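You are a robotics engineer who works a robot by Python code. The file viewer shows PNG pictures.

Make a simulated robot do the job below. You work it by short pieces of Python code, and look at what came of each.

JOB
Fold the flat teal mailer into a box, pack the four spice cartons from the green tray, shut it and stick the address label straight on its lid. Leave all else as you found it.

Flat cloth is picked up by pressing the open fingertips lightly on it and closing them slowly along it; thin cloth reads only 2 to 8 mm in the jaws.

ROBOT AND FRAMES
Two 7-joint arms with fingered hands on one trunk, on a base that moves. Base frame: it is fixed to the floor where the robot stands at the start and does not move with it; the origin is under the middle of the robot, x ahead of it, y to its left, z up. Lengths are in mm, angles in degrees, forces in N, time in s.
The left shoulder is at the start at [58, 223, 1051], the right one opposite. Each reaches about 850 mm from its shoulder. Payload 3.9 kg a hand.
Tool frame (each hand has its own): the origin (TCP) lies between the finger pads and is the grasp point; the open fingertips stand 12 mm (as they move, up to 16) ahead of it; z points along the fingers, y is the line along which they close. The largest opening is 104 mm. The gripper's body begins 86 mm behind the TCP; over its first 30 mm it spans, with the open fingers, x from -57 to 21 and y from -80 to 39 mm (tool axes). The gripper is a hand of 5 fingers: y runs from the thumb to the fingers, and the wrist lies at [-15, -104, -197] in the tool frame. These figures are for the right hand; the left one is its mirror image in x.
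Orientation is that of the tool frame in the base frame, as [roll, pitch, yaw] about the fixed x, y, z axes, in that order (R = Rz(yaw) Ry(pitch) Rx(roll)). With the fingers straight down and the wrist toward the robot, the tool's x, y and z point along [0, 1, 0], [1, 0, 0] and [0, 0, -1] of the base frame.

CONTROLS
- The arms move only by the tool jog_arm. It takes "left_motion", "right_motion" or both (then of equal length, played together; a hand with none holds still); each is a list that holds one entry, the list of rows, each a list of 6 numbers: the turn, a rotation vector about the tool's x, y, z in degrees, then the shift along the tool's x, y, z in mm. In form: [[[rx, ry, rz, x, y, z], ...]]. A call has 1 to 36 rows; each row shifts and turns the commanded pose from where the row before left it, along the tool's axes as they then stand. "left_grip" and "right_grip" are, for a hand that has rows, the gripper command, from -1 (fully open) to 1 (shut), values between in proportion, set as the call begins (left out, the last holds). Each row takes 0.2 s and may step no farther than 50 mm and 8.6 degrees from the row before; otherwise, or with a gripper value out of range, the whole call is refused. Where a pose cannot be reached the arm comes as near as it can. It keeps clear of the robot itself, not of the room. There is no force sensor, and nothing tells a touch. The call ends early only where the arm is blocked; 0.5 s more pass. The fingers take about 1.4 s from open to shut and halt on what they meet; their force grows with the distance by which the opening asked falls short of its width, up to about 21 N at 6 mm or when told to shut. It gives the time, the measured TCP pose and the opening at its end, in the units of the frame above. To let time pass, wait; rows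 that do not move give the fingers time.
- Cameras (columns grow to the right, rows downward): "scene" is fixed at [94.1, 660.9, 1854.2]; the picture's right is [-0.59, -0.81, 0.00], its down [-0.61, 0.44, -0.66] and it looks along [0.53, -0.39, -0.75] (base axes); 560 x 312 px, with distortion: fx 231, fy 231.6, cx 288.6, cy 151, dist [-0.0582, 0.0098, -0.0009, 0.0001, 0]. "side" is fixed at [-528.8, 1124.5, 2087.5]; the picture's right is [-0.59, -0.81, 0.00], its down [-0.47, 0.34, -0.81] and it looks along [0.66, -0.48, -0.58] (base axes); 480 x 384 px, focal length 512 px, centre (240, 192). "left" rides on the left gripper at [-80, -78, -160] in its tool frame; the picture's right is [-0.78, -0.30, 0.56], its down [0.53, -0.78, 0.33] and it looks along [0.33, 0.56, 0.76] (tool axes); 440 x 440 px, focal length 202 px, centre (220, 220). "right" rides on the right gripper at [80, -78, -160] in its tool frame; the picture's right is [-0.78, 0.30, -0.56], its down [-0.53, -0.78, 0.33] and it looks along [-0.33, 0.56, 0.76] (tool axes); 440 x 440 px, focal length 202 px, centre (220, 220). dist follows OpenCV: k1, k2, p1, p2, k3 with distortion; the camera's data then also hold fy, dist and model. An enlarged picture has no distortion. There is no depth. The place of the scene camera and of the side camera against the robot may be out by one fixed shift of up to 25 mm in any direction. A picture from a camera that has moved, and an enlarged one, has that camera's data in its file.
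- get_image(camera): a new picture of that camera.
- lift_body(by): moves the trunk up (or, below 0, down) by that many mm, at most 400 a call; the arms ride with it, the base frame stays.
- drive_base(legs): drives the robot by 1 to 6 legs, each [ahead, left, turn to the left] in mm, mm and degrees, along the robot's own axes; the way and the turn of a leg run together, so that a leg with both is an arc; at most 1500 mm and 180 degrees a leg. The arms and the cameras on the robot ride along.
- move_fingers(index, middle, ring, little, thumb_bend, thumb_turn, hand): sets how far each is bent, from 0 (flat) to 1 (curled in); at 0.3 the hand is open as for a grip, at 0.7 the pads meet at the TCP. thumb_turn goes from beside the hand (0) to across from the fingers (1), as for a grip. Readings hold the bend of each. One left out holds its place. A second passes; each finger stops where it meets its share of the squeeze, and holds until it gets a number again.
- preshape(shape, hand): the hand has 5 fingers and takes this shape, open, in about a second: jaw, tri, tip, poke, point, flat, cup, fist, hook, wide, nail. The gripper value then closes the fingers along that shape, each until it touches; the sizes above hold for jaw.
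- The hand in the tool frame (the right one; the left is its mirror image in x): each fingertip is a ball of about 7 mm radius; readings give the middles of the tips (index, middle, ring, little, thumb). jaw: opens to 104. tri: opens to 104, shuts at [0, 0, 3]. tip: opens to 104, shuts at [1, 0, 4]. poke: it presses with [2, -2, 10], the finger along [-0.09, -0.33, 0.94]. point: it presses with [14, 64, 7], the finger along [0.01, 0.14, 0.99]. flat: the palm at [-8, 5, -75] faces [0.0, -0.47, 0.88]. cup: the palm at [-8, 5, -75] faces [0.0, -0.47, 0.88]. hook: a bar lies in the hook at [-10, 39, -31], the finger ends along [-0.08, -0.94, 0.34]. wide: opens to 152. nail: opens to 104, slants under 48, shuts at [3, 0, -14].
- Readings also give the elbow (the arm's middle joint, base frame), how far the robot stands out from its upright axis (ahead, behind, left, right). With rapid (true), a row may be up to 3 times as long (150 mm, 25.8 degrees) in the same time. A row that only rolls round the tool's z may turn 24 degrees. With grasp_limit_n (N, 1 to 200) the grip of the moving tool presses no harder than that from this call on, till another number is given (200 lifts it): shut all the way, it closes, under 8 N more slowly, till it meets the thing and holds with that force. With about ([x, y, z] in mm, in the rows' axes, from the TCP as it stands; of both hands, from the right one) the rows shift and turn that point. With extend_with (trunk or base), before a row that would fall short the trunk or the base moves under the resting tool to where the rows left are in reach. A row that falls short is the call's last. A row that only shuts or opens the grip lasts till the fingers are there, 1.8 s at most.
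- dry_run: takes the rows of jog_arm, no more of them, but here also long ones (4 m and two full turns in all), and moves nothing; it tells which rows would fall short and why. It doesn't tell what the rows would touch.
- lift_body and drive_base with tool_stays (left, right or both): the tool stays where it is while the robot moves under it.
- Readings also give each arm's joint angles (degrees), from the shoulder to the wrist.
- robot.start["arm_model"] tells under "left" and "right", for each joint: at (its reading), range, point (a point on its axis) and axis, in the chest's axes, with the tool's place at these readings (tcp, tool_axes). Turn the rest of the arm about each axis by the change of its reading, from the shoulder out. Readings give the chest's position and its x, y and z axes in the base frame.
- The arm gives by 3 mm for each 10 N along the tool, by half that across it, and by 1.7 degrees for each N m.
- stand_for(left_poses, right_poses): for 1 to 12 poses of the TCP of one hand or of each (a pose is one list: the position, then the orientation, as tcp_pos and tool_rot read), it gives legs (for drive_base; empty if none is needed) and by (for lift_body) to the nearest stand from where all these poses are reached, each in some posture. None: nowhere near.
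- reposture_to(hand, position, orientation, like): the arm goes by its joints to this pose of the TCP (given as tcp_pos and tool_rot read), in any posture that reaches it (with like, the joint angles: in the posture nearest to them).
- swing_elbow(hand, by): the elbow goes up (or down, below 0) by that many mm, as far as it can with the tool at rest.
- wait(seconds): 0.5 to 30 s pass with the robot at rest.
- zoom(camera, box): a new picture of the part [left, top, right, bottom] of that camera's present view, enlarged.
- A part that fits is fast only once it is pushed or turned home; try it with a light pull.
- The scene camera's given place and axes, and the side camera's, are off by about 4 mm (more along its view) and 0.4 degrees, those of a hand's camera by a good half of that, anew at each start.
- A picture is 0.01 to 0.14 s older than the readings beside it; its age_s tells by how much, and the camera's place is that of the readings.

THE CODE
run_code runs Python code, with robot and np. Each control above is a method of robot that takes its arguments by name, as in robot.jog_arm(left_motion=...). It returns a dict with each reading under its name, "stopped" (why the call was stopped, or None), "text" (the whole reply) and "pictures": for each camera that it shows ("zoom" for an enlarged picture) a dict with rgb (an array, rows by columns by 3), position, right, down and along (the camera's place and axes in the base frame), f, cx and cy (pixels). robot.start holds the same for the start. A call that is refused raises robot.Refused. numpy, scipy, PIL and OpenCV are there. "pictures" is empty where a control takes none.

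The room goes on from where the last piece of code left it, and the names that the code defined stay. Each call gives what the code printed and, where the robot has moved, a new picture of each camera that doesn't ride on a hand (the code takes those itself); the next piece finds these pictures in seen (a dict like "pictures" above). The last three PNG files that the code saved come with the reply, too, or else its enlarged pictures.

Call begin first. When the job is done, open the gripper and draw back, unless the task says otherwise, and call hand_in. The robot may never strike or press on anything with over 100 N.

Request:
begin()

```text
The code runs in /workdir/runs/start0.
clock: 0.0
left_tcp_pos: [495.4, 388.1, 1070.1]
left_tool_rot: [-179.9, 0.1, 89.9]
left_grip_width: 103.8
left_shape: jaw
left_bend: [0.3, 0.3, 0.3, 0.3, 0.3, 0.97]
left_fingertips: [[-5.8, 58.1, 2.5], [11.1, 58.8, 4.1], [28.6, 60.5, 0.2], [43.4, 56.7, -18.4], [-0.2, -58.8, 2.3]]
left_joint angles: [84.8, 57.4, -23.2, 100.4, 67.0, -112.3, 22.9]
left_elbow: [241.2, 494.0, 1024.7]
right_tcp_pos: [583.1, -139.8, 971.1]
right_tool_rot: [-179.9, 0.1, 90.0]
right_grip_width: 103.5
right_shape: jaw
right_bend: [0.3, 0.3, 0.3, 0.3, 0.3, 0.97]
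right_fingertips: [[4.7, 58.5, 2.6], [-11.1, 59.2, 4.3], [-28.2, 59.0, 0.0], [-42.9, 57.0, -19.5], [1.0, -58.8, 2.1]]
right_joint angles: [94.1, 33.5, -60.3, 98.8, -123.7, 97.3, -126.2]
right_elbow: [340.1, -387.1, 1032.5]
trunk travel left (down, up): [-175.0, 216.0]
robot x, y, heading: [2.2, -2.2, -0.1]
stands out: [659.0, 423.0, 573.0, 466.0]
chest position: [20.2, 0.8, 1057.3]
chest axes: [[0.9857, -0.0002, -0.1687], [0.0, 1.0, -0.001], [0.1687, 0.001, 0.9857]]
at 0 s; pictures: scene, side
```

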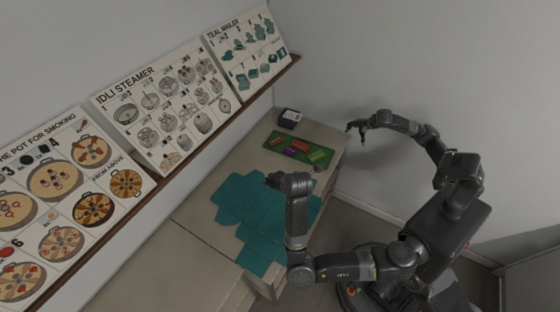

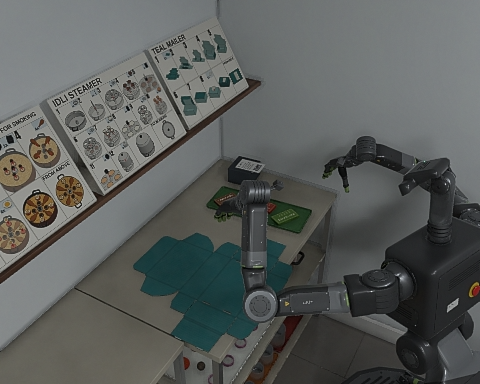

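```python
import numpy as np
from PIL import Image
print(robot.start.keys())
print(robot.start['arm_model'])
def save(p,name,scale=1):
    im=Image.fromarray(p['rgb'] if isinstance(p,dict) else p)
    if scale!=1: im=im.resize((int(im.width*scale),int(im.height*scale)),Image.LANCZOS)
    im.save(name)
r=robot.zoom(camera='side',box=[140,10,260,135]); p=r['pictures']['zoom']; print(p['rgb'].shape, {k:v for k,v in p.items() if k!='rgb'}); save(p,'a.png')
r=robot.zoom(camera='scene',box=[195,0,305,110]); save(r['pictures']['zoom'],'b.png')
r=robot.zoom(camera='side',box=[120,140,340,360]); save(r['pictures']['zoom'],'c.png')
```

```text
dict_keys(['stopped', 'text', 'clock', 'left_tcp_pos', 'left_tool_rot', 'left_grip_width', 'left_shape', 'left_bend', 'left_fingertips', 'left_joint angles', 'left_elbow', 'right_tcp_pos', 'right_tool_rot', 'right_grip_width', 'right_shape', 'right_bend', 'right_fingertips', 'right_joint angles', 'right_elbow', 'trunk travel left (down, up)', 'robot x, y, heading', 'stands out', 'chest position', 'chest axes', 'pictures', 'arm_model'])
{'left': {'at': [84.83, 57.43, -23.19, 100.39, 67.02, -112.25, 22.89], 'range': [[-66.0, 170.0], [-23.0, 147.0], [-147.0, 147.0], [2.0, 144.0], [-164.0, 164.0], [-115.0, 115.0], [-172.0, 172.0]], 'point': [[37.6, 152.5, 0.5], [37.6, 222.0, 0.6], [90.2, 304.9, -4.0], [221.4, 493.9, 3.1], [263.2, 474.7, 90.5], [326.6, 400.4, 271.5], [366.6, 400.5, 233.8]], 'axis': [[0.0002, -1.0, -0.001], [0.0879, -0.001, 0.9961], [-0.536, -0.8429, 0.0465], [0.7372, -0.4942, -0.4608], [-0.308, 0.3613, -0.8801], [-0.2659, -0.9209, -0.285], [-0.7288, -0.0015, 0.6847]], 'slides': [False, False, False, False, False, False, False], 'tcp': [463.0, 385.8, 94.8], 'tool_axes': [[-0.0005, 1.0, 0.0016], [0.9854, 0.0002, 0.17], [0.17, 0.0017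, -0.9854]]}, 'right': {'at': [94.1, 33.54, -60.29, 98.83, -123.72, 97.28, -126.23], 'range': [[-66.0, 170.0], [-23.0, 147.0], [-147.0, 147.0], [2.0, 144.0], [-164.0, 164.0], [-115.0, 115.0], [-172.0, 172.0]], 'point': [[37.6, -154.6, 0.2], [37.6, -224.1, 0.1], [119.3, -278.4, 6.1], [318.8, -390.6, 30.7], [366.5, -321.9, 83.3], [430.1, -157.4, 189.2], [470.1, -157.4, 151.5]], 'axis': [[0.0002, -1.0, -0.001], [0.0737, 0.001, -0.9973], [0.8314, -0.5524, 0.0609], [-0.337, -0.414, 0.8456], [0.309, 0.7998, 0.5147], [-0.5526, 0.5914, -0.5872], [0.7286, 0.0008, -0.6849]], 'slides': [False, False, False, False, False, False, False], 'tcp': [566.5, -142.2, 12.5], 'tool_axes': [[-0.0002, 1.0, 0.0009], [0.9855, 0.0, 0.1697], [0.1697, 0.0009, -0.9855]]}}
(384, 480, 3) {'position': array([-528.8, 1124.5, 2087.5]), 'right': array([-0.5907, -0.8069,  0.    ]), 'down': array([-0.468 ,  0.3426, -0.8146]), 'along': array([ 0.6573, -0.4812, -0.58  ]), 'f': 1572.3, 'cx': 362.9, 'cy': 559.1, 'age_s': 0.097}
at 0 s; pictures: a.png, b.png, c.png
```

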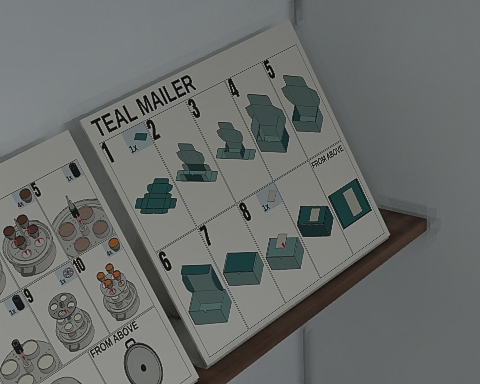

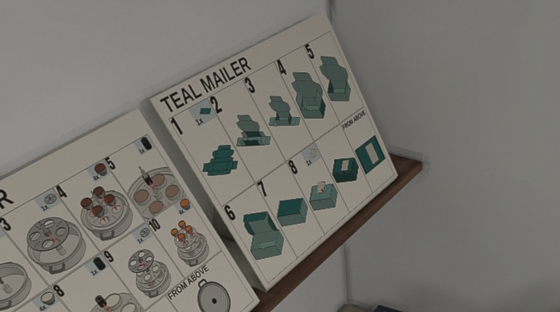

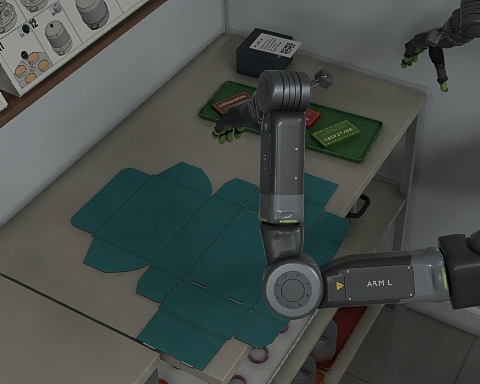

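```python
r=robot.zoom(camera='side',box=[158,32,238,96]); save(r['pictures']['zoom'],'a.png',2)
r=robot.zoom(camera='side',box=[172,62,252,126]); save(r['pictures']['zoom'],'b.png',2)
l=robot.get_image(camera='left')['pictures']['left']; rr=robot.get_image(camera='right')['pictures']['right']
save(np.hstack([l['rgb'],rr['rgb']]),'c.png',1.5)
print({k:v for k,v in l.items() if k!='rgb'})
```

```text
{'position': array([ 416.8,  307.8, 1229.2]), 'right': array([-0.2959, -0.7753, -0.5579]), 'down': array([-0.7773,  0.535 , -0.3312]), 'along': array([ 0.5552,  0.3357, -0.7609]), 'f': 202.1, 'cx': 220.0, 'cy': 220.0, 'age_s': 0.039}
at 0 s; pictures: a.png, b.png, c.png
```

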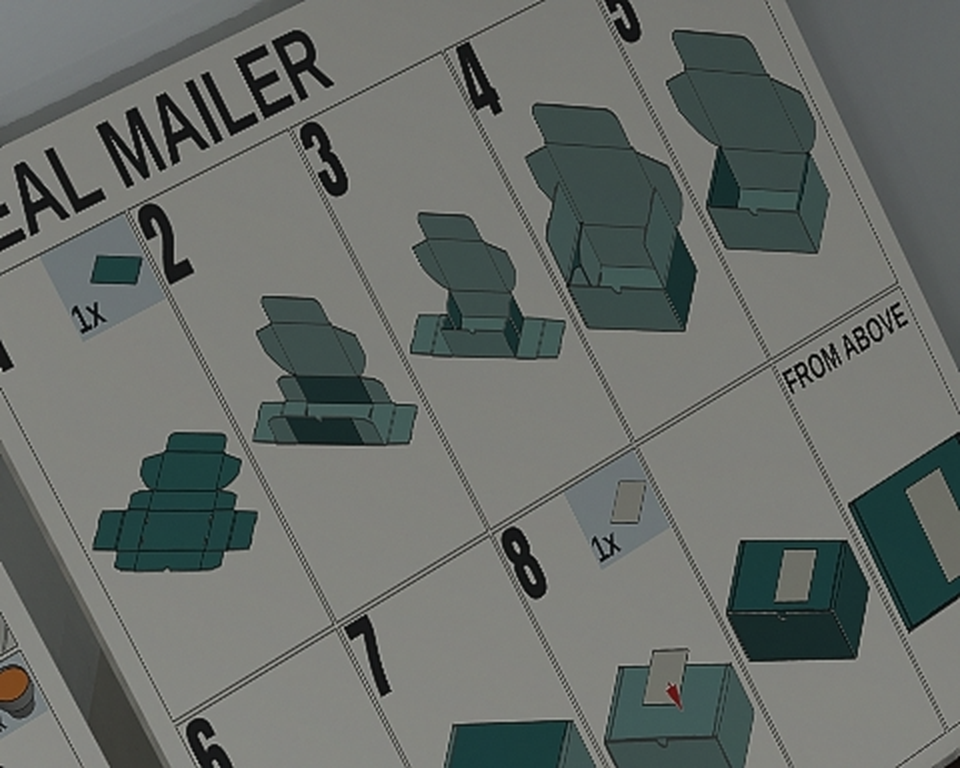

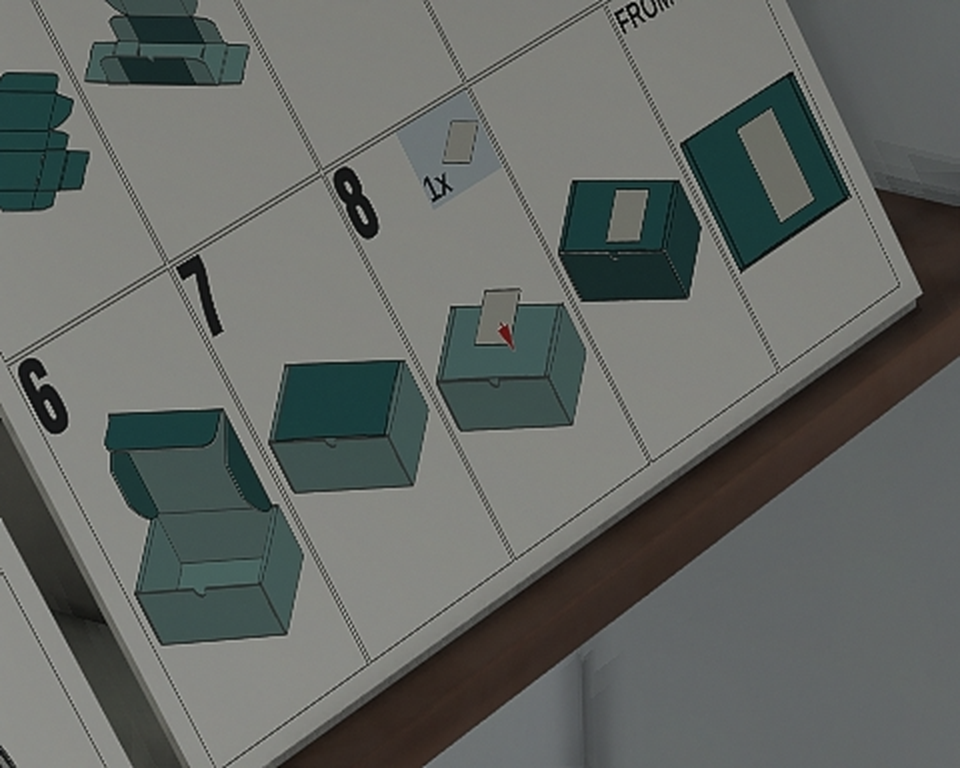

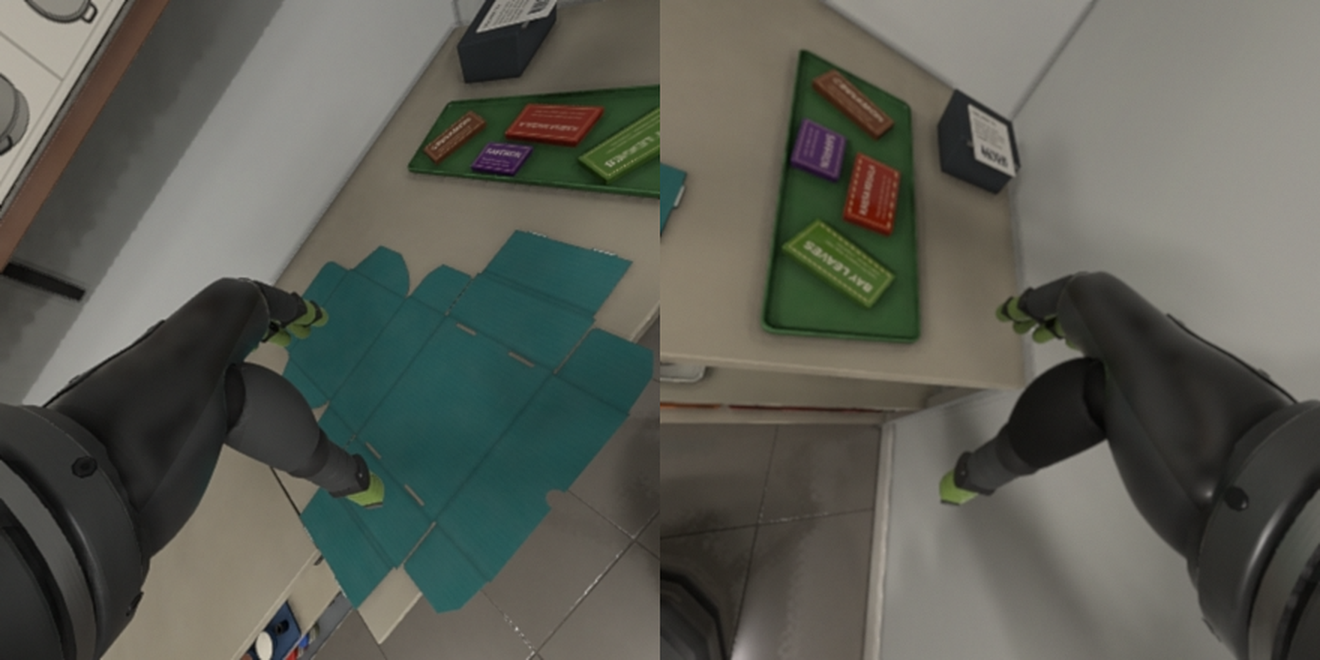

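```python
import cv2, json
from scipy.spatial.transform import Rotation as Rot
from PIL import ImageDraw
np.set_printoptions(precision=1,suppress=True,linewidth=160)
def ray(p,u,v):
    if 'dist' in p and p['dist'] is not None:
        K=np.array([[p['f'],0,p['cx']],[0,p.get('fy',p['f']),p['cy']],[0,0,1.]])
        x,y=cv2.undistortPoints(np.array([[[u,v]]],float),K,np.array(p['dist'],float))[0,0]
    else: x=(u-p['cx'])/p['f']; y=(v-p['cy'])/p['f']
    d=np.array(p['right'])*x+np.array(p['down'])*y+np.array(p['along'])
    return np.array(p['position'],float),d/np.linalg.norm(d)
def onz(p,u,v,z):
    o,d=ray(p,u,v); return o+d*(z-o[2])/d[2]
def proj(p,P):
    P=np.asarray(P,float); q=P-np.array(p['position'])
    z=q@np.array(p['along']); x=q@np.array(p['right'])/z; y=q@np.array(p['down'])/z
    if 'dist' in p and p['dist'] is not None:
        k1,k2,p1,p2,k3=p['dist']; r2=x*x+y*y; k=1+k1*r2+k2*r2*r2+k3*r2**3
        x,y=x*k+2*p1*x*y+p2*(r2+2*x*x), y*k+p1*(r2+2*y*y)+2*p2*x*y
    u=np.where(z>0,p['cx']+p['f']*x,-1e4); v=np.where(z>0,p['cy']+p.get('fy',p['f'])*y,-1e4)
    return np.stack([u,v],-1)
def tri(*obs):
    A=np.zeros((3,3));b=np.zeros(3);rs=[]
    for p,u,v in obs:
        o,d=ray(p,u,v);M=np.eye(3)-np.outer(d,d);A+=M;b+=M@o;rs.append((o,M))
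    X=np.linalg.solve(A,b); return X,[round(float(np.linalg.norm(M@(X-o))),1) for o,M in rs]
def ortho(p,z,x0,x1,y0,y1,s=1.0,grid=50):
    # up = +x, left = +y
    xs=np.arange(x1,x0,-1/s); ys=np.arange(y1,y0,-1/s)
    Y,X=np.meshgrid(ys,xs); uv=proj(p,np.stack([X,Y,np.full_like(X,z)],-1)).astype(np.float32)-0.5
    im=cv2.remap(np.ascontiguousarray(p['rgb']),uv[...,0],uv[...,1],cv2.INTER_CUBIC)
    im=Image.fromarray(im); d=ImageDraw.Draw(im)
    if grid:
        for x in range(int(np.ceil(x0/grid)*grid),int(x1)+1,grid):
            d.text((2,(x1-x)*s-5),str(x),fill=(255,255,0))
            for y in range(int(np.ceil(y0/grid)*grid),int(y1)+1,grid):
                u,v=(y1-y)*s,(x1-x)*s; d.line([u-2,v,u+2,v],fill=(255,255,0)); d.line([u,v-2,u,v+2],fill=(255,255,0))
        for y in range(int(np.ceil(y0/grid)*grid),int(y1)+1,grid): d.text(((y1-y)*s-8,2),str(y),fill=(255,255,0))
    return np.array(im)
def img(c): return robot.get_image(camera=c)['pictures'][c]
def zoom(c,box): return robot.zoom(camera=c,box=[int(round(b)) for b in box])['pictures']['zoom']
sd=zoom('side',[120,140,340,360]); sc=zoom('scene',[190,100,380,300])
print(tri((l,516/1.5,230/1.5),(sd,236,179)))
print(tri((l,409/1.5,171/1.5),(sd,198,114),(rr,(802-660)/1.5,49/1.5)))
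print(tri((sd,361,163),(rr,(766-660)/1.5,330/1.5)))
save(sc,'a.png',2)
```

```text
(array([865.9, 123.5, 575. ]), [40.3, 40.3])
(array([962. , 215.7, 785.1]), [5.7, 5.2, 10.5])
(array([601.7,  11.1, 771.5]), [6.9, 6.9])
at 0 s; pictures: a.png
```

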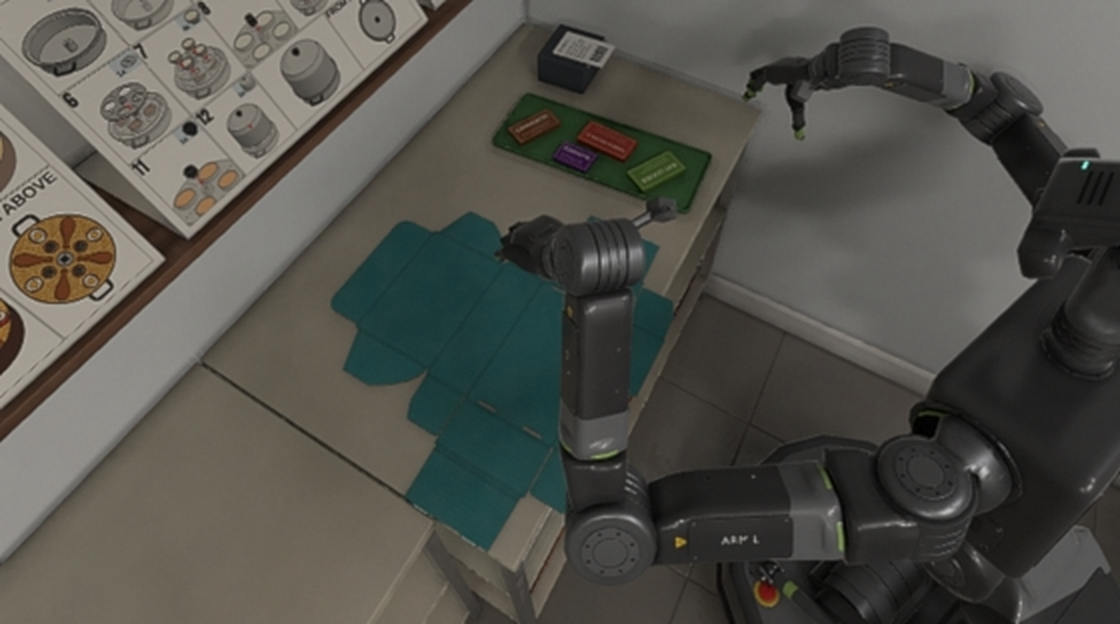

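```python
a=ortho(l,770,200,1200,-200,900,0.8,100); b=ortho(sc,770,200,1200,-200,900,0.8,100); c=ortho(rr,770,200,1200,-200,900,0.8,100)
save(a,'a.png');save(b,'b.png');save(c,'c.png')
```

```text
at 0 s; pictures: a.png, b.png, c.png
```

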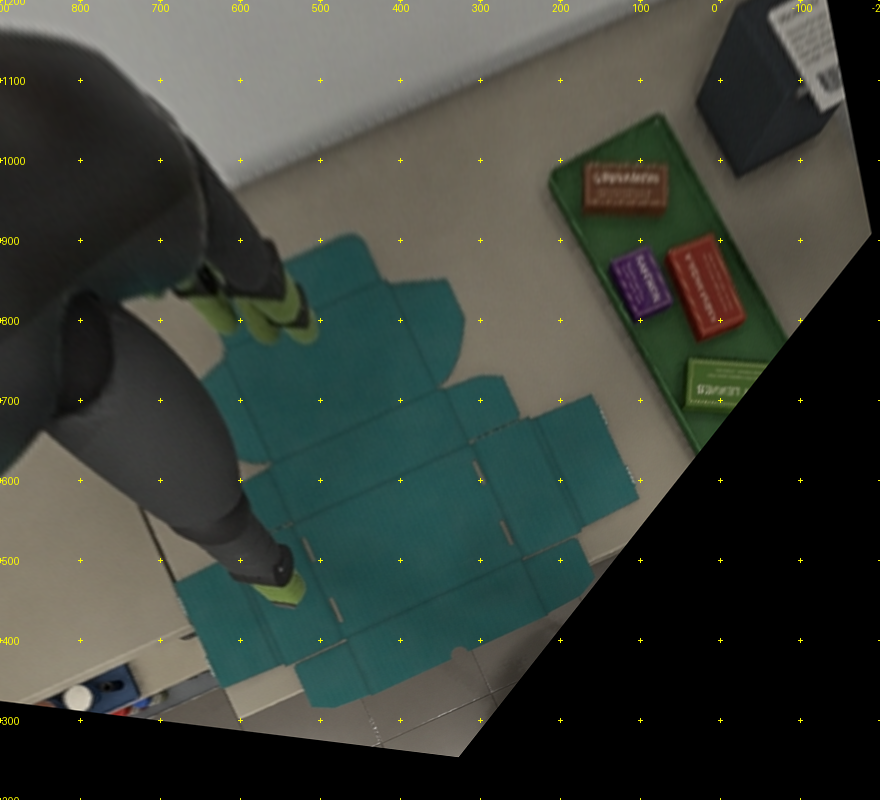

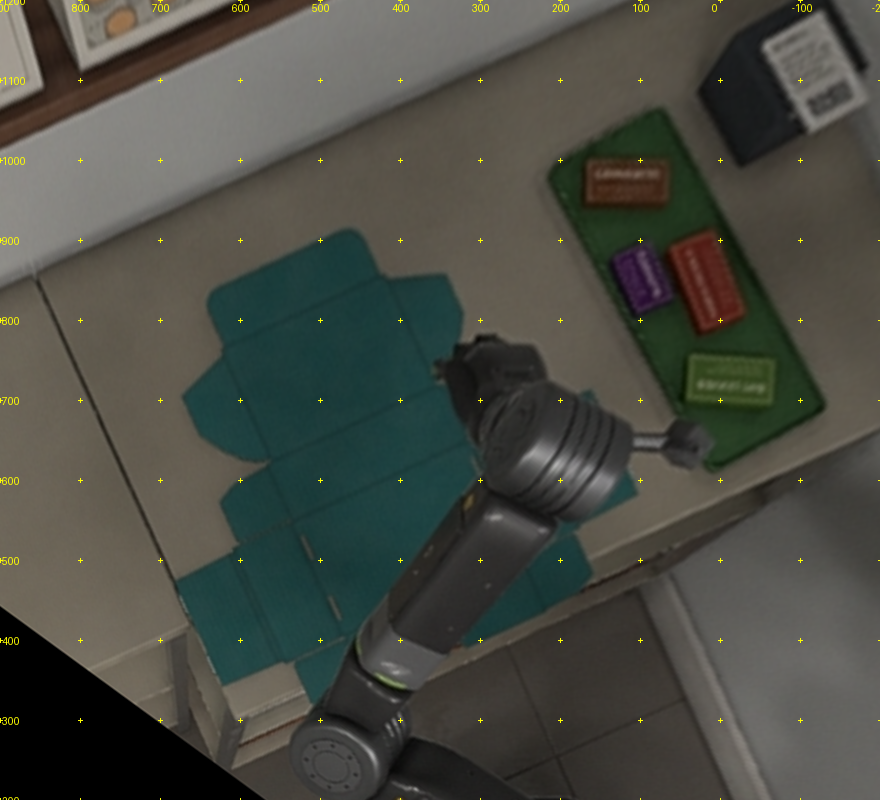

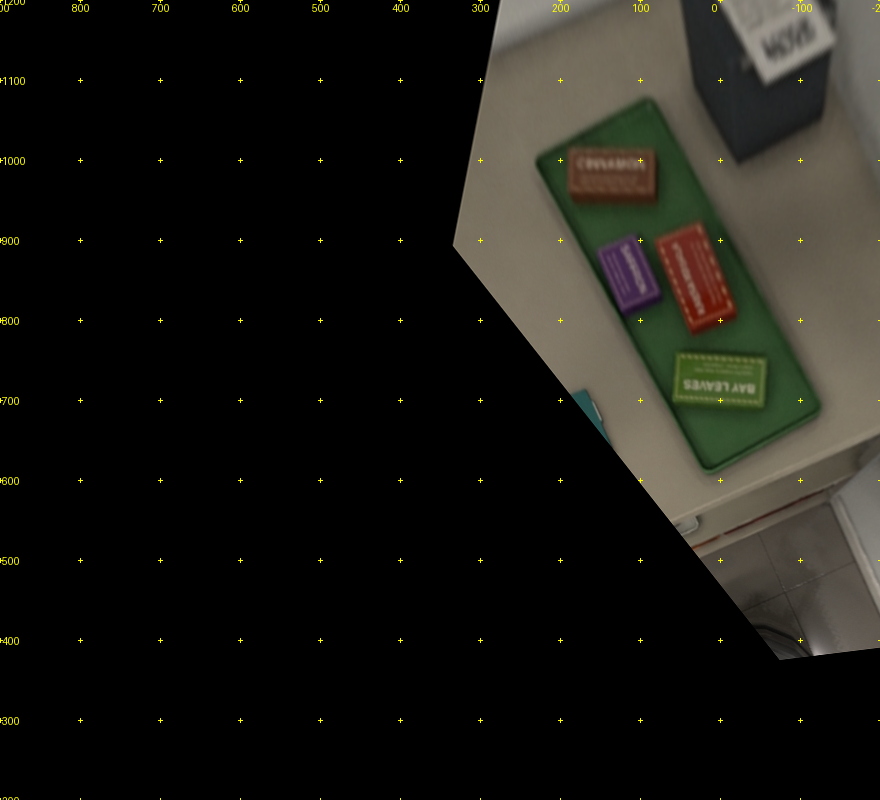

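```python
import time
S=dict(robot.start)
def upd(r):
    for k,v in r.items():
        if k not in('pictures','text'): S[k]=v
    if r.get('stopped'): print('STOPPED:',r['stopped'])
    return r
def rpy2R(r): return Rot.from_euler('xyz',r,degrees=True).as_matrix()
def R2rpy(R): return Rot.from_matrix(R).as_euler('xyz',degrees=True)
l0=l; rr0=rr
r=upd(robot.drive_base(legs=[[0,120,0],[0,0,24]]))
print(r['text'])
```

```text
clock: 2.6
left_tcp_pos: [289.5, 677.8, 1070.3]
left_tool_rot: [180.0, -0.1, 114.6]
left_grip_width: 103.8
left_shape: jaw
left_bend: [0.3, 0.3, 0.3, 0.3, 0.3, 0.97]
left_fingertips: [[-5.8, 58.1, 2.5], [11.1, 58.8, 4.1], [28.6, 60.5, 0.2], [43.4, 56.7, -18.4], [-0.2, -58.8, 2.3]]
left_joint angles: [84.9, 57.3, -23.2, 100.3, 67.0, -112.3, 22.9]
left_elbow: [11.2, 667.7, 1025.2]
right_tcp_pos: [589.9, 233.4, 972.2]
right_tool_rot: [-179.9, 0.0, 114.6]
right_grip_width: 103.5
right_shape: jaw
right_bend: [0.3, 0.3, 0.3, 0.3, 0.3, 0.97]
right_fingertips: [[4.7, 58.5, 2.6], [-11.1, 59.2, 4.3], [-28.2, 59.0, 0.0], [-42.9, 57.0, -19.5], [1.0, -58.8, 2.1]]
right_joint angles: [94.1, 33.6, -60.3, 98.8, -123.7, 97.3, -126.3]
right_elbow: [469.8, -94.0, 1035.1]
trunk travel left (down, up): [-175.0, 216.0]
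robot x, y, heading: [-0.1, 118.9, 24.5]
stands out: [660.0, 423.0, 572.0, 467.0]
chest position: [18.6, 129.5, 1056.2]
chest axes: [[0.8962, 0.4102, -0.1688], [-0.4162, 0.9093, -0.0006], [0.1532, 0.0708, 0.9856]]
at 3 s; pictures: scene, side
```

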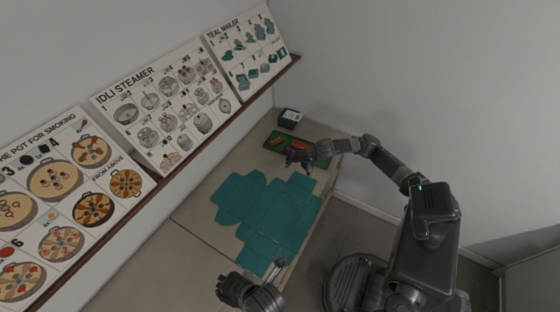

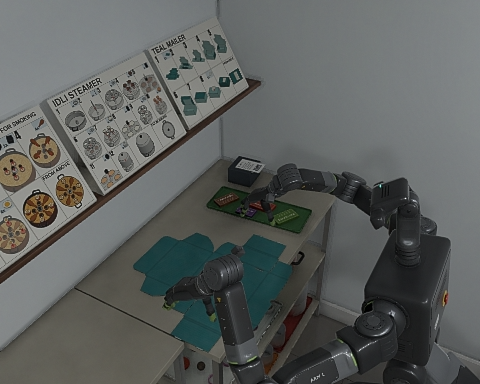

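```python
WO=np.array([525.,385.,770.]); WR=Rot.from_euler('z',24,degrees=True).as_matrix()
def b2w(P): return (np.asarray(P,float)-WO)@WR
def w2b(P): return np.asarray(P,float)@WR.T+WO
def camW(p):
    q=dict(p); q['position']=b2w(p['position'])
    for k in('right','down','along'):
        v=np.asarray(p[k],float)@WR; q[k]=v/np.linalg.norm(v)
    return q
def img(c): return camW(robot.get_image(camera=c)['pictures'][c])
def zoom(c,box): return camW(robot.zoom(camera=c,box=[int(round(b)) for b in box])['pictures']['zoom'])
def pose(h): return b2w(S[h+'_tcp_pos']), WR.T@rpy2R(S[h+'_tool_rot'])
L=img('left');Rr=img('right');SC=zoom('scene',[190,150,350,290])
save(np.hstack([L['rgb'],Rr['rgb']]),'a.png',1.5)
save(ortho(SC,0,-250,450,-400,400,1.2,50),'b.png')
save(ortho(Rr,0,-250,450,-400,400,1.2,50),'c.png')
print(pose('left'),pose('right'))
```

```text
(array([-96. , 363.3, 300.3]), array([[-0.,  1., -0.],
       [ 1.,  0.,  0.],
       [ 0.,  0., -1.]])) (array([  -2.4, -164.9,  202.2]), array([[-0.,  1., -0.],
       [ 1.,  0., -0.],
       [-0., -0., -1.]]))
at 3 s; pictures: a.png, b.png, c.png
```

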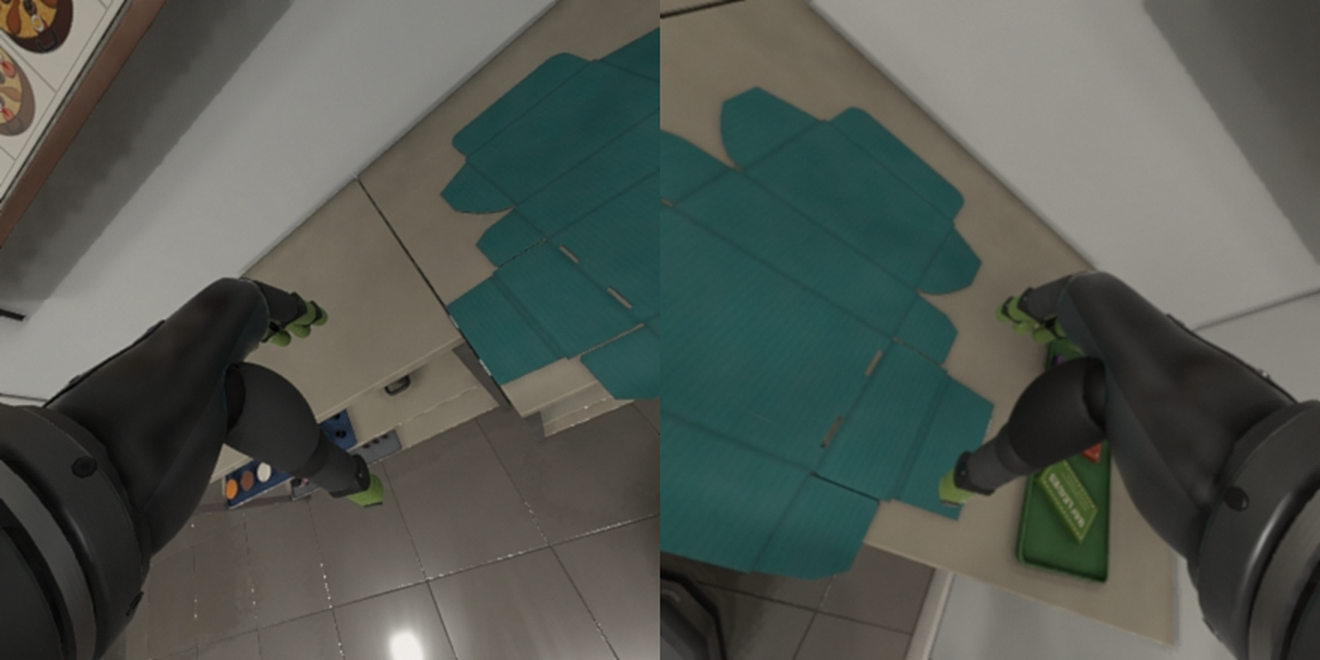

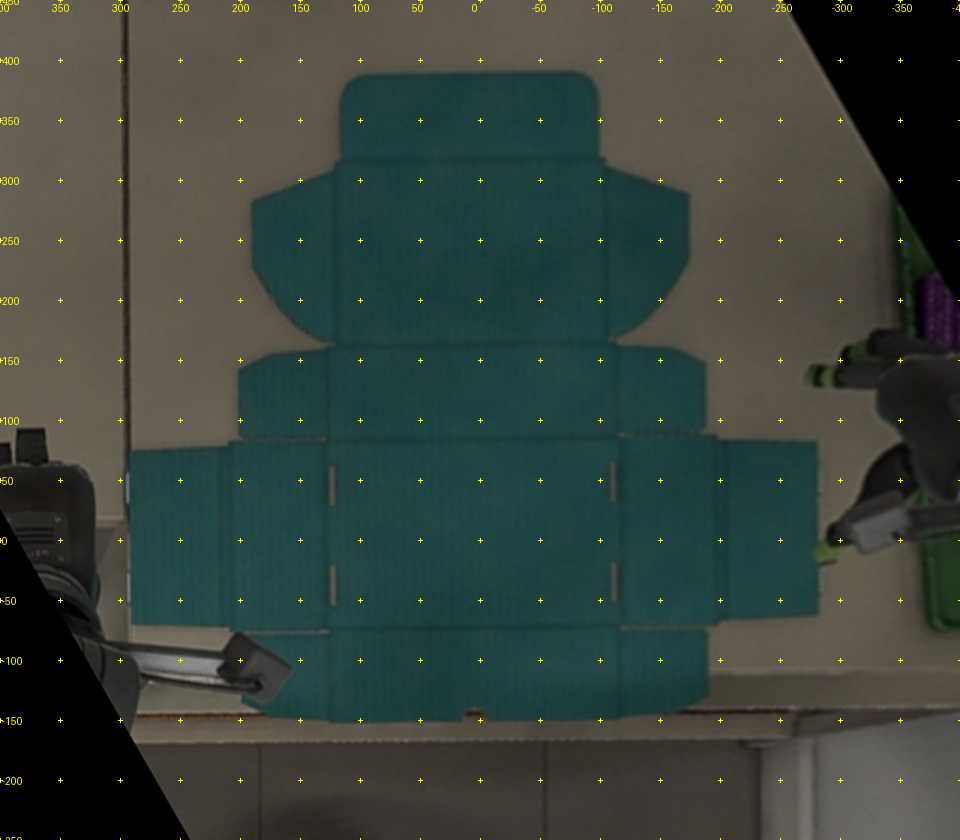

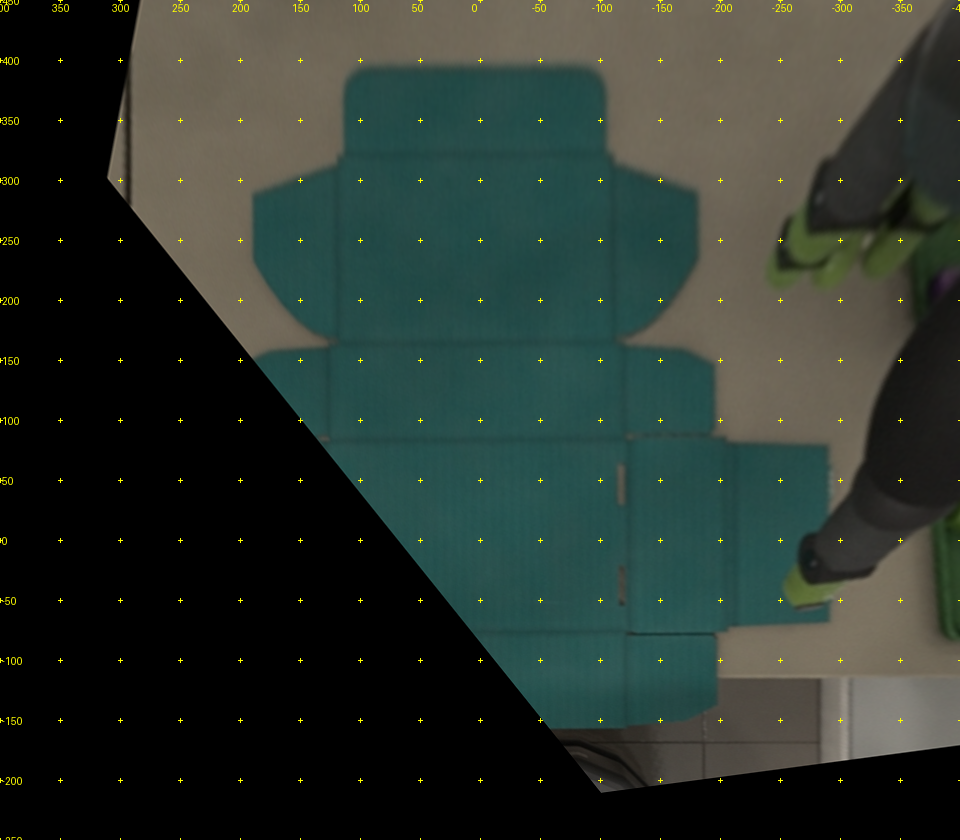

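```python
from scipy.spatial.transform import Slerp
def nrm(v): v=np.asarray(v,float); return v/np.linalg.norm(v)
def T(z,y):
    z=nrm(z); y=np.asarray(y,float); y=nrm(y-z*(y@z)); return np.stack([np.cross(y,z),y,z],1)
def RA(ax,a):
    ax={'x':[1,0,0],'y':[0,1,0],'z':[0,0,1]}.get(ax,ax) if isinstance(ax,str) else ax
    return Rot.from_rotvec(nrm(ax)*np.radians(a)).as_matrix()
DOWN=T([0,0,-1],[1,0,0])
CMD={h:pose(h) for h in('left','right')}
def ang(Ra,Rb): return np.degrees(Rot.from_matrix(Ra.T@Rb).magnitude())
def interp(a,b,t):
    return a[0]+(b[0]-a[0])*t, a[1]@Rot.from_rotvec(Rot.from_matrix(a[1].T@b[1]).as_rotvec()*t).as_matrix()
def mkrows(start,poses):
    rows=[];p,R=start
    for q,Q in poses:
        rows.append(list(np.degrees(Rot.from_matrix(R.T@Q).as_rotvec()))+list(R.T@(q-p))); p,R=q,Q
    return [[float(x) for x in r] for r in rows]
def plan(left=None,right=None,step=40,astep=8):
    W={}
    for h,w in(('left',left),('right',right)):
        if w is None: continue
        if isinstance(w,tuple): w=[w]
        o=[];prev=CMD[h]
        for p,R in w:
            prev=(prev[0] if p is None else np.asarray(p,float), prev[1] if R is None else R); o.append(prev)
        W[h]=o
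    n=max(len(w) for w in W.values())
    for h in W: W[h]+= [W[h][-1]]*(n-len(W[h]))
    out={h:[] for h in W}; prev={h:CMD[h] for h in W}
    for i in range(n):
        k=max(1,max(int(np.ceil(max(np.linalg.norm(W[h][i][0]-prev[h][0])/step,ang(prev[h][1],W[h][i][1])/astep)-1e-6)) for h in W))
        for h in W:
            out[h]+=[interp(prev[h],W[h][i],(j+1)/k) for j in range(k)]; prev[h]=W[h][i]
    return out
def report(hs=('left','right')):
    for h in hs:
        p,R=pose(h); print(h,'at',p,'err',p-CMD[h][0],'ang %.1f'%ang(R,CMD[h][1]),'w',S[h+'_grip_width'],'J',np.round(S[h+'_joint angles']).astype(int).tolist())
LAST={}
def go(left=None,right=None,step=40,astep=8,lg=None,rg=None,quiet=False,**kw):
    P=plan(left,right,step,astep); n=len(next(iter(P.values()))); ok=True
    for i in range(0,n,36):
        a=dict(kw)
        for h in P:
            a[h+'_motion']=[mkrows(CMD[h],P[h][i:i+36])]
        if lg is not None and 'left' in P: a['left_grip']=lg
        if rg is not None and 'right' in P: a['right_grip']=rg
        r=upd(robot.jog_arm(**a)); LAST['r']=r
        for h in P: CMD[h]=P[h][i:i+36][-1]
        if r['stopped']:
            report(P.keys()); ok=False
            for h in P: CMD[h]=pose(h)
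            break
    if not quiet and ok: report(P.keys())
    return ok
def dry(left=None,right=None,step=40,astep=8):
    P=plan(left,right,step,astep); a={h+'_motion':[mkrows(CMD[h],P[h])] for h in P}
    r=robot.dry_run(**a); return r['text']
def sync():
    for h in('left','right'): CMD[h]=pose(h)
print(dry(right=([-30,-100,200],DOWN)))
go(right=([-30,-100,170],DOWN)); R1=img('right'); print(LAST['r']['text'])
go(right=([100,-250,170],DOWN)); R2=img('right')
save(ortho(R1,0,-200,250,-330,330,1.5,50),'a.png');save(ortho(R2,0,-200,250,-330,330,1.5,50),'b.png')
```

```text
every row is in reach
right fingertips at the last pose, as now bent (base frame): [[587.0, 310.0, 968.0], [595.0, 295.0, 967.0], [602.0, 279.0, 971.0], [606.0, 265.0, 990.0], [483.0, 257.0, 969.0]]
right at [-30.  -98.3 171.8] err [0.  1.7 1.8] ang 0.2 w 103.5 J [93, 26, -64, 103, -128, 100, -115]
clock: 4.2
left_tcp_pos: [289.1, 678.3, 1070.2]
left_tool_rot: [180.0, 0.0, 114.6]
left_grip_width: 103.8
left_shape: jaw
left_bend: [0.3, 0.3, 0.3, 0.3, 0.3, 0.97]
left_fingertips: [[-5.8, 58.1, 2.5], [11.1, 58.8, 4.1], [28.6, 60.5, 0.2], [43.4, 56.7, -18.4], [-0.2, -58.8, 2.3]]
left_joint angles: [84.9, 57.4, -23.2, 100.3, 67.0, -112.3, 22.9]
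left_elbow: [11.2, 667.7, 1025.2]
right_tcp_pos: [537.6, 283.0, 941.8]
right_tool_rot: [-179.9, 0.1, 113.8]
right_grip_width: 103.5
right_shape: jaw
right_bend: [0.3, 0.3, 0.3, 0.3, 0.3, 0.97]
right_fingertips: [[4.7, 58.5, 2.6], [-11.1, 59.2, 4.3], [-28.2, 59.0, 0.0], [-42.9, 57.0, -19.5], [1.0, -58.8, 2.1]]
right_joint angles: [92.6, 26.4, -64.5, 102.9, -127.7, 100.1, -115.3]
right_elbow: [471.6, -52.6, 1023.2]
right joints allow a turn about the tool's z of: [130.0, -50.0]
trunk travel left (down, up): [-175.0, 216.0]
robot x, y, heading: [-0.1, 118.9, 24.5]
stands out: [633.0, 423.0, 573.0, 423.0]
chest position: [18.3, 130.0, 1056.2]
chest axes: [[0.8965, 0.4097, -0.1687], [-0.4159, 0.9094, -0.0012], [0.1529, 0.0713, 0.9857]]
right at [  99.7 -251.3  171.5] err [-0.3 -1.3  1.5] ang 0.2 w 103.5 J [94, 34, -61, 74, -124, 82, -146]
at 6 s; pictures: scene, side, a.png, b.png
```

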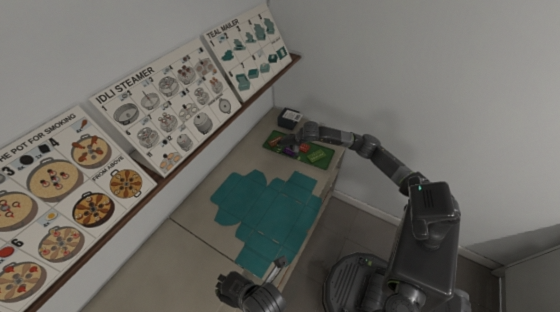

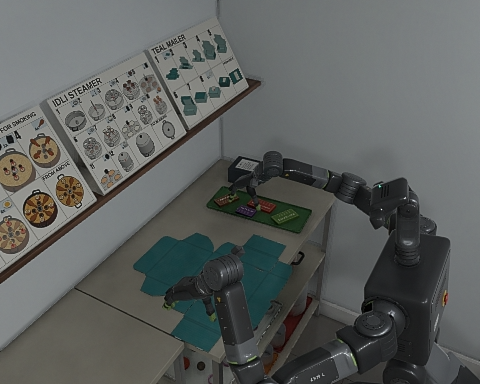

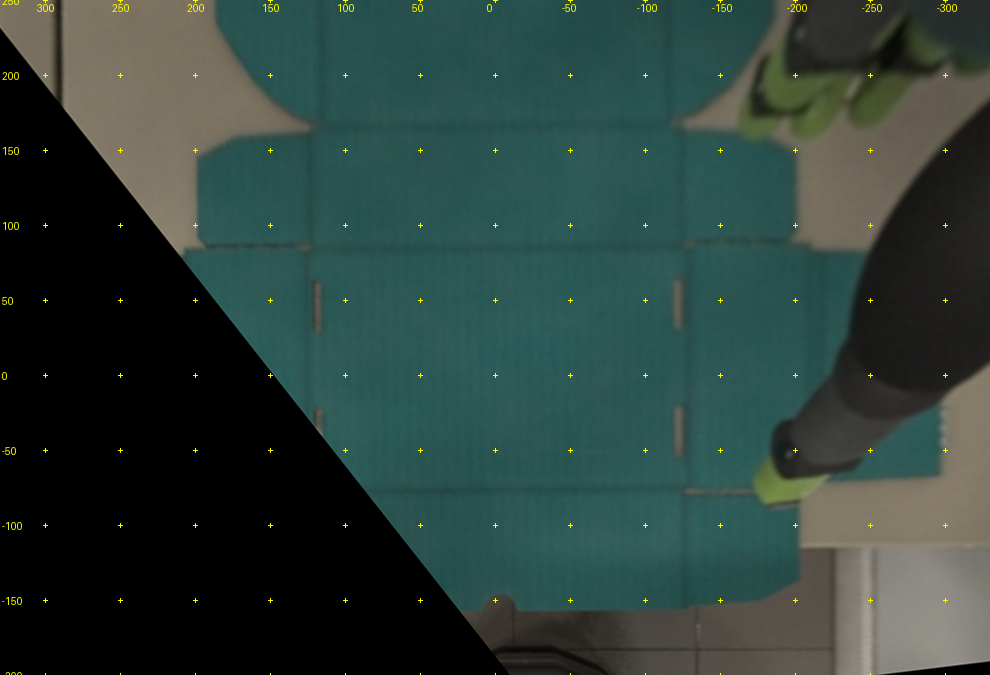

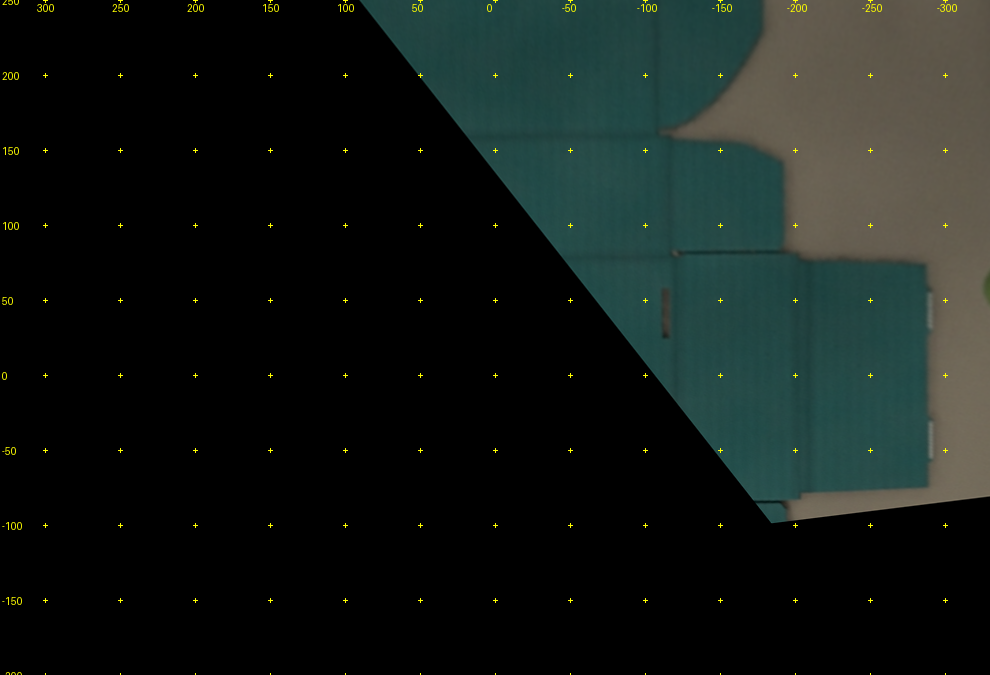

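```python
def zat(c,P,half=30,base=None):
    p=base or img(c); u,v=proj(p,P)
    H,Wd=p['rgb'].shape[:2]
    hx=half*Wd/H
    if not(0<u<Wd and 0<v<H): return None
    u=min(max(u,hx),Wd-hx); v=min(max(v,half),H-half)
    return zoom(c,[u-hx,v-half,u+hx,v+half])
def teal(rgb):
    a=rgb.astype(float); return (a[...,1]-a[...,0])/(a[...,1]+a[...,0]+1)
slots={'RB':[45,-117,15],'RF':[-38,-117,15],'LB':[45,117,15],'LF':[-38,117,15]}
OBS=[]
def meas(c):
    b=img(c); tiles=[]
    for k,P in slots.items():
        z=zat(c,P,37,b)
        if z is None: continue
        s=4;o=ortho(z,15,P[0]-30,P[0]+30,P[1]-15,P[1]+15,s,0)
        m=((teal(cv2.GaussianBlur(o,(0,0),1))<0.13)).astype(np.uint8)
        n,lab,st,ce=cv2.connectedComponentsWithStats(m)
        good=[i for i in range(1,n) if 100<st[i,3]<150 and st[i,2]<35 and st[i,1]>0]
        tiles.append(o)
        if len(good)==1:
            i=good[0]; cx=ce[i][0]; cy=st[i,1]+st[i,3]/2-0.5
            X=np.array([P[0]+30-cy/s,P[1]+15-cx/s,15]); uv=proj(z,X)
            OBS.append((c,k,{kk:vv for kk,vv in z.items() if kk!='rgb'},uv,pose(c))); print(c,k,X,st[i,2]/s,st[i,3]/s)
    return tiles
t=meas('right')
go(right=([-30,-100,170],DOWN)); t+=meas('right')
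go(right=([-100,-60,120],RA('z',20)@DOWN)); t+=meas('right')
go(right=([-30,-100,320],RA('z',-20)@DOWN)); t+=meas('right')
go(right=([-30,-250,200],DOWN)); t+=meas('right')
go(left=([-30,100,170],DOWN)); t+=meas('left')
go(left=([-100,60,120],RA('z',-20)@DOWN)); t+=meas('left')
go(left=([100,250,170],DOWN)); t+=meas('left')
go(left=([-30,250,250],DOWN)); t+=meas('left')
save(np.hstack(t[:12]),'a.png')
for k in slots:
    for c in('left','right'):
        o=[(z,uv[0],uv[1]) for cc,kk,z,uv,_ in OBS if kk==k and cc==c]
        if len(o)>1: print(k,c,tri(*o))
```

```text
right RB [  40.8 -116.4   15. ] 4.5 31.75
right at [-32.  -99.9 171.8] err [-2.   0.1  1.8] ang 0.2 w 103.5 J [92, 27, -64, 103, -128, 100, -115]
right RB [  42.8 -115.6   15. ] 4.75 31.75
right RF [ -38.6 -116.3   15. ] 4.75 31.5
right LB [ 41.  114.2  15. ] 4.75 31.75
right at [-101.8  -59.8  121.2] err [-1.8  0.2  1.2] ang 0.1 w 103.5 J [85, 29, -66, 118, -127, 93, -121]
right RB [  44.8 -117.9   15. ] 4.75 32.25
right RF [ -37.2 -118.5   15. ] 5.0 32.25
right LB [ 42.5 113.2  15. ] 5.0 32.25
right LF [-39.4 112.5  15. ] 4.75 32.0
right at [-30.3 -98.3 318.5] err [-0.3  1.7 -1.5] ang 0.5 w 103.5 J [124, 20, -82, 86, -105, 105, -100]
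right RB [  42.1 -116.9   15. ] 4.75 31.0
right RF [ -39.2 -117.6   15. ] 5.0 31.25
right LB [ 40.  112.3  15. ] 4.5 31.25
right at [ -32.4 -249.6  199.9] err [-2.4  0.4 -0.1] ang 0.4 w 103.5 J [113, 53, -86, 107, -108, 80, -124]
right RB [  42.8 -115.    15. ] 4.75 31.75
right RF [ -38.9 -115.7   15. ] 4.75 31.5
left at [-31.9  98.3 173.2] err [-1.9 -1.7  3.2] ang 0.3 w 103.8 J [85, 31, -54, 106, 49, -103, 56]
left RB [  37.9 -109.3   15. ] 4.75 31.0
left LB [ 36.2 116.8  15. ] 4.5 31.25
left LF [-44.1 116.2  15. ] 4.5 31.0
left at [-100.7   59.5  122.6] err [-0.7 -0.5  2.6] ang 0.2 w 103.8 J [77, 34, -55, 120, 53, -95, 49]
left RB [  36.4 -109.2   15. ] 4.75 31.5
left RF [ -43. -110.   15.] 4.75 31.25
left LB [ 35.  115.7  15. ] 4.25 31.25
left LF [-44.8 115.   15. ] 4.5 31.25
left at [ 99.7 248.8 171.7] err [-0.3 -1.2  1.7] ang 0.1 w 103.8 J [89, 35, -51, 71, 53, -84, 24]
left LB [ 36.6 117.4  15. ] 5.0 31.0
left at [-30.6 248.1 252.7] err [-0.6 -1.9  2.7] ang 0.2 w 103.8 J [91, 48, -44, 100, 63, -102, 37]
left LB [ 34.9 118.5  15. ] 4.75 31.0
left LF [-45.2 117.7  15. ] 4.75 31.25
RB left (array([  39.5, -110.8,   11.4]), [0.1, 0.1])
RB right (array([  41.1, -115.9,   18.4]), [1.2, 1.3, 0.6, 0.2, 0.4])
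RF right (array([ -39.6, -116.3,   18.7]), [1.1, 0.7, 0.4, 0.1])
LB left (array([ 36.8, 117.3,  12.5]), [0.6, 0.8, 0.4, 1.2])
LB right (array([ 38.9, 111.7,  19.3]), [0.7, 0.4, 0.3])
LF left (array([-43.8, 116.8,  12.1]), [0.3, 1.0, 1.1])
at 20 s; pictures: scene, side, a.png
```

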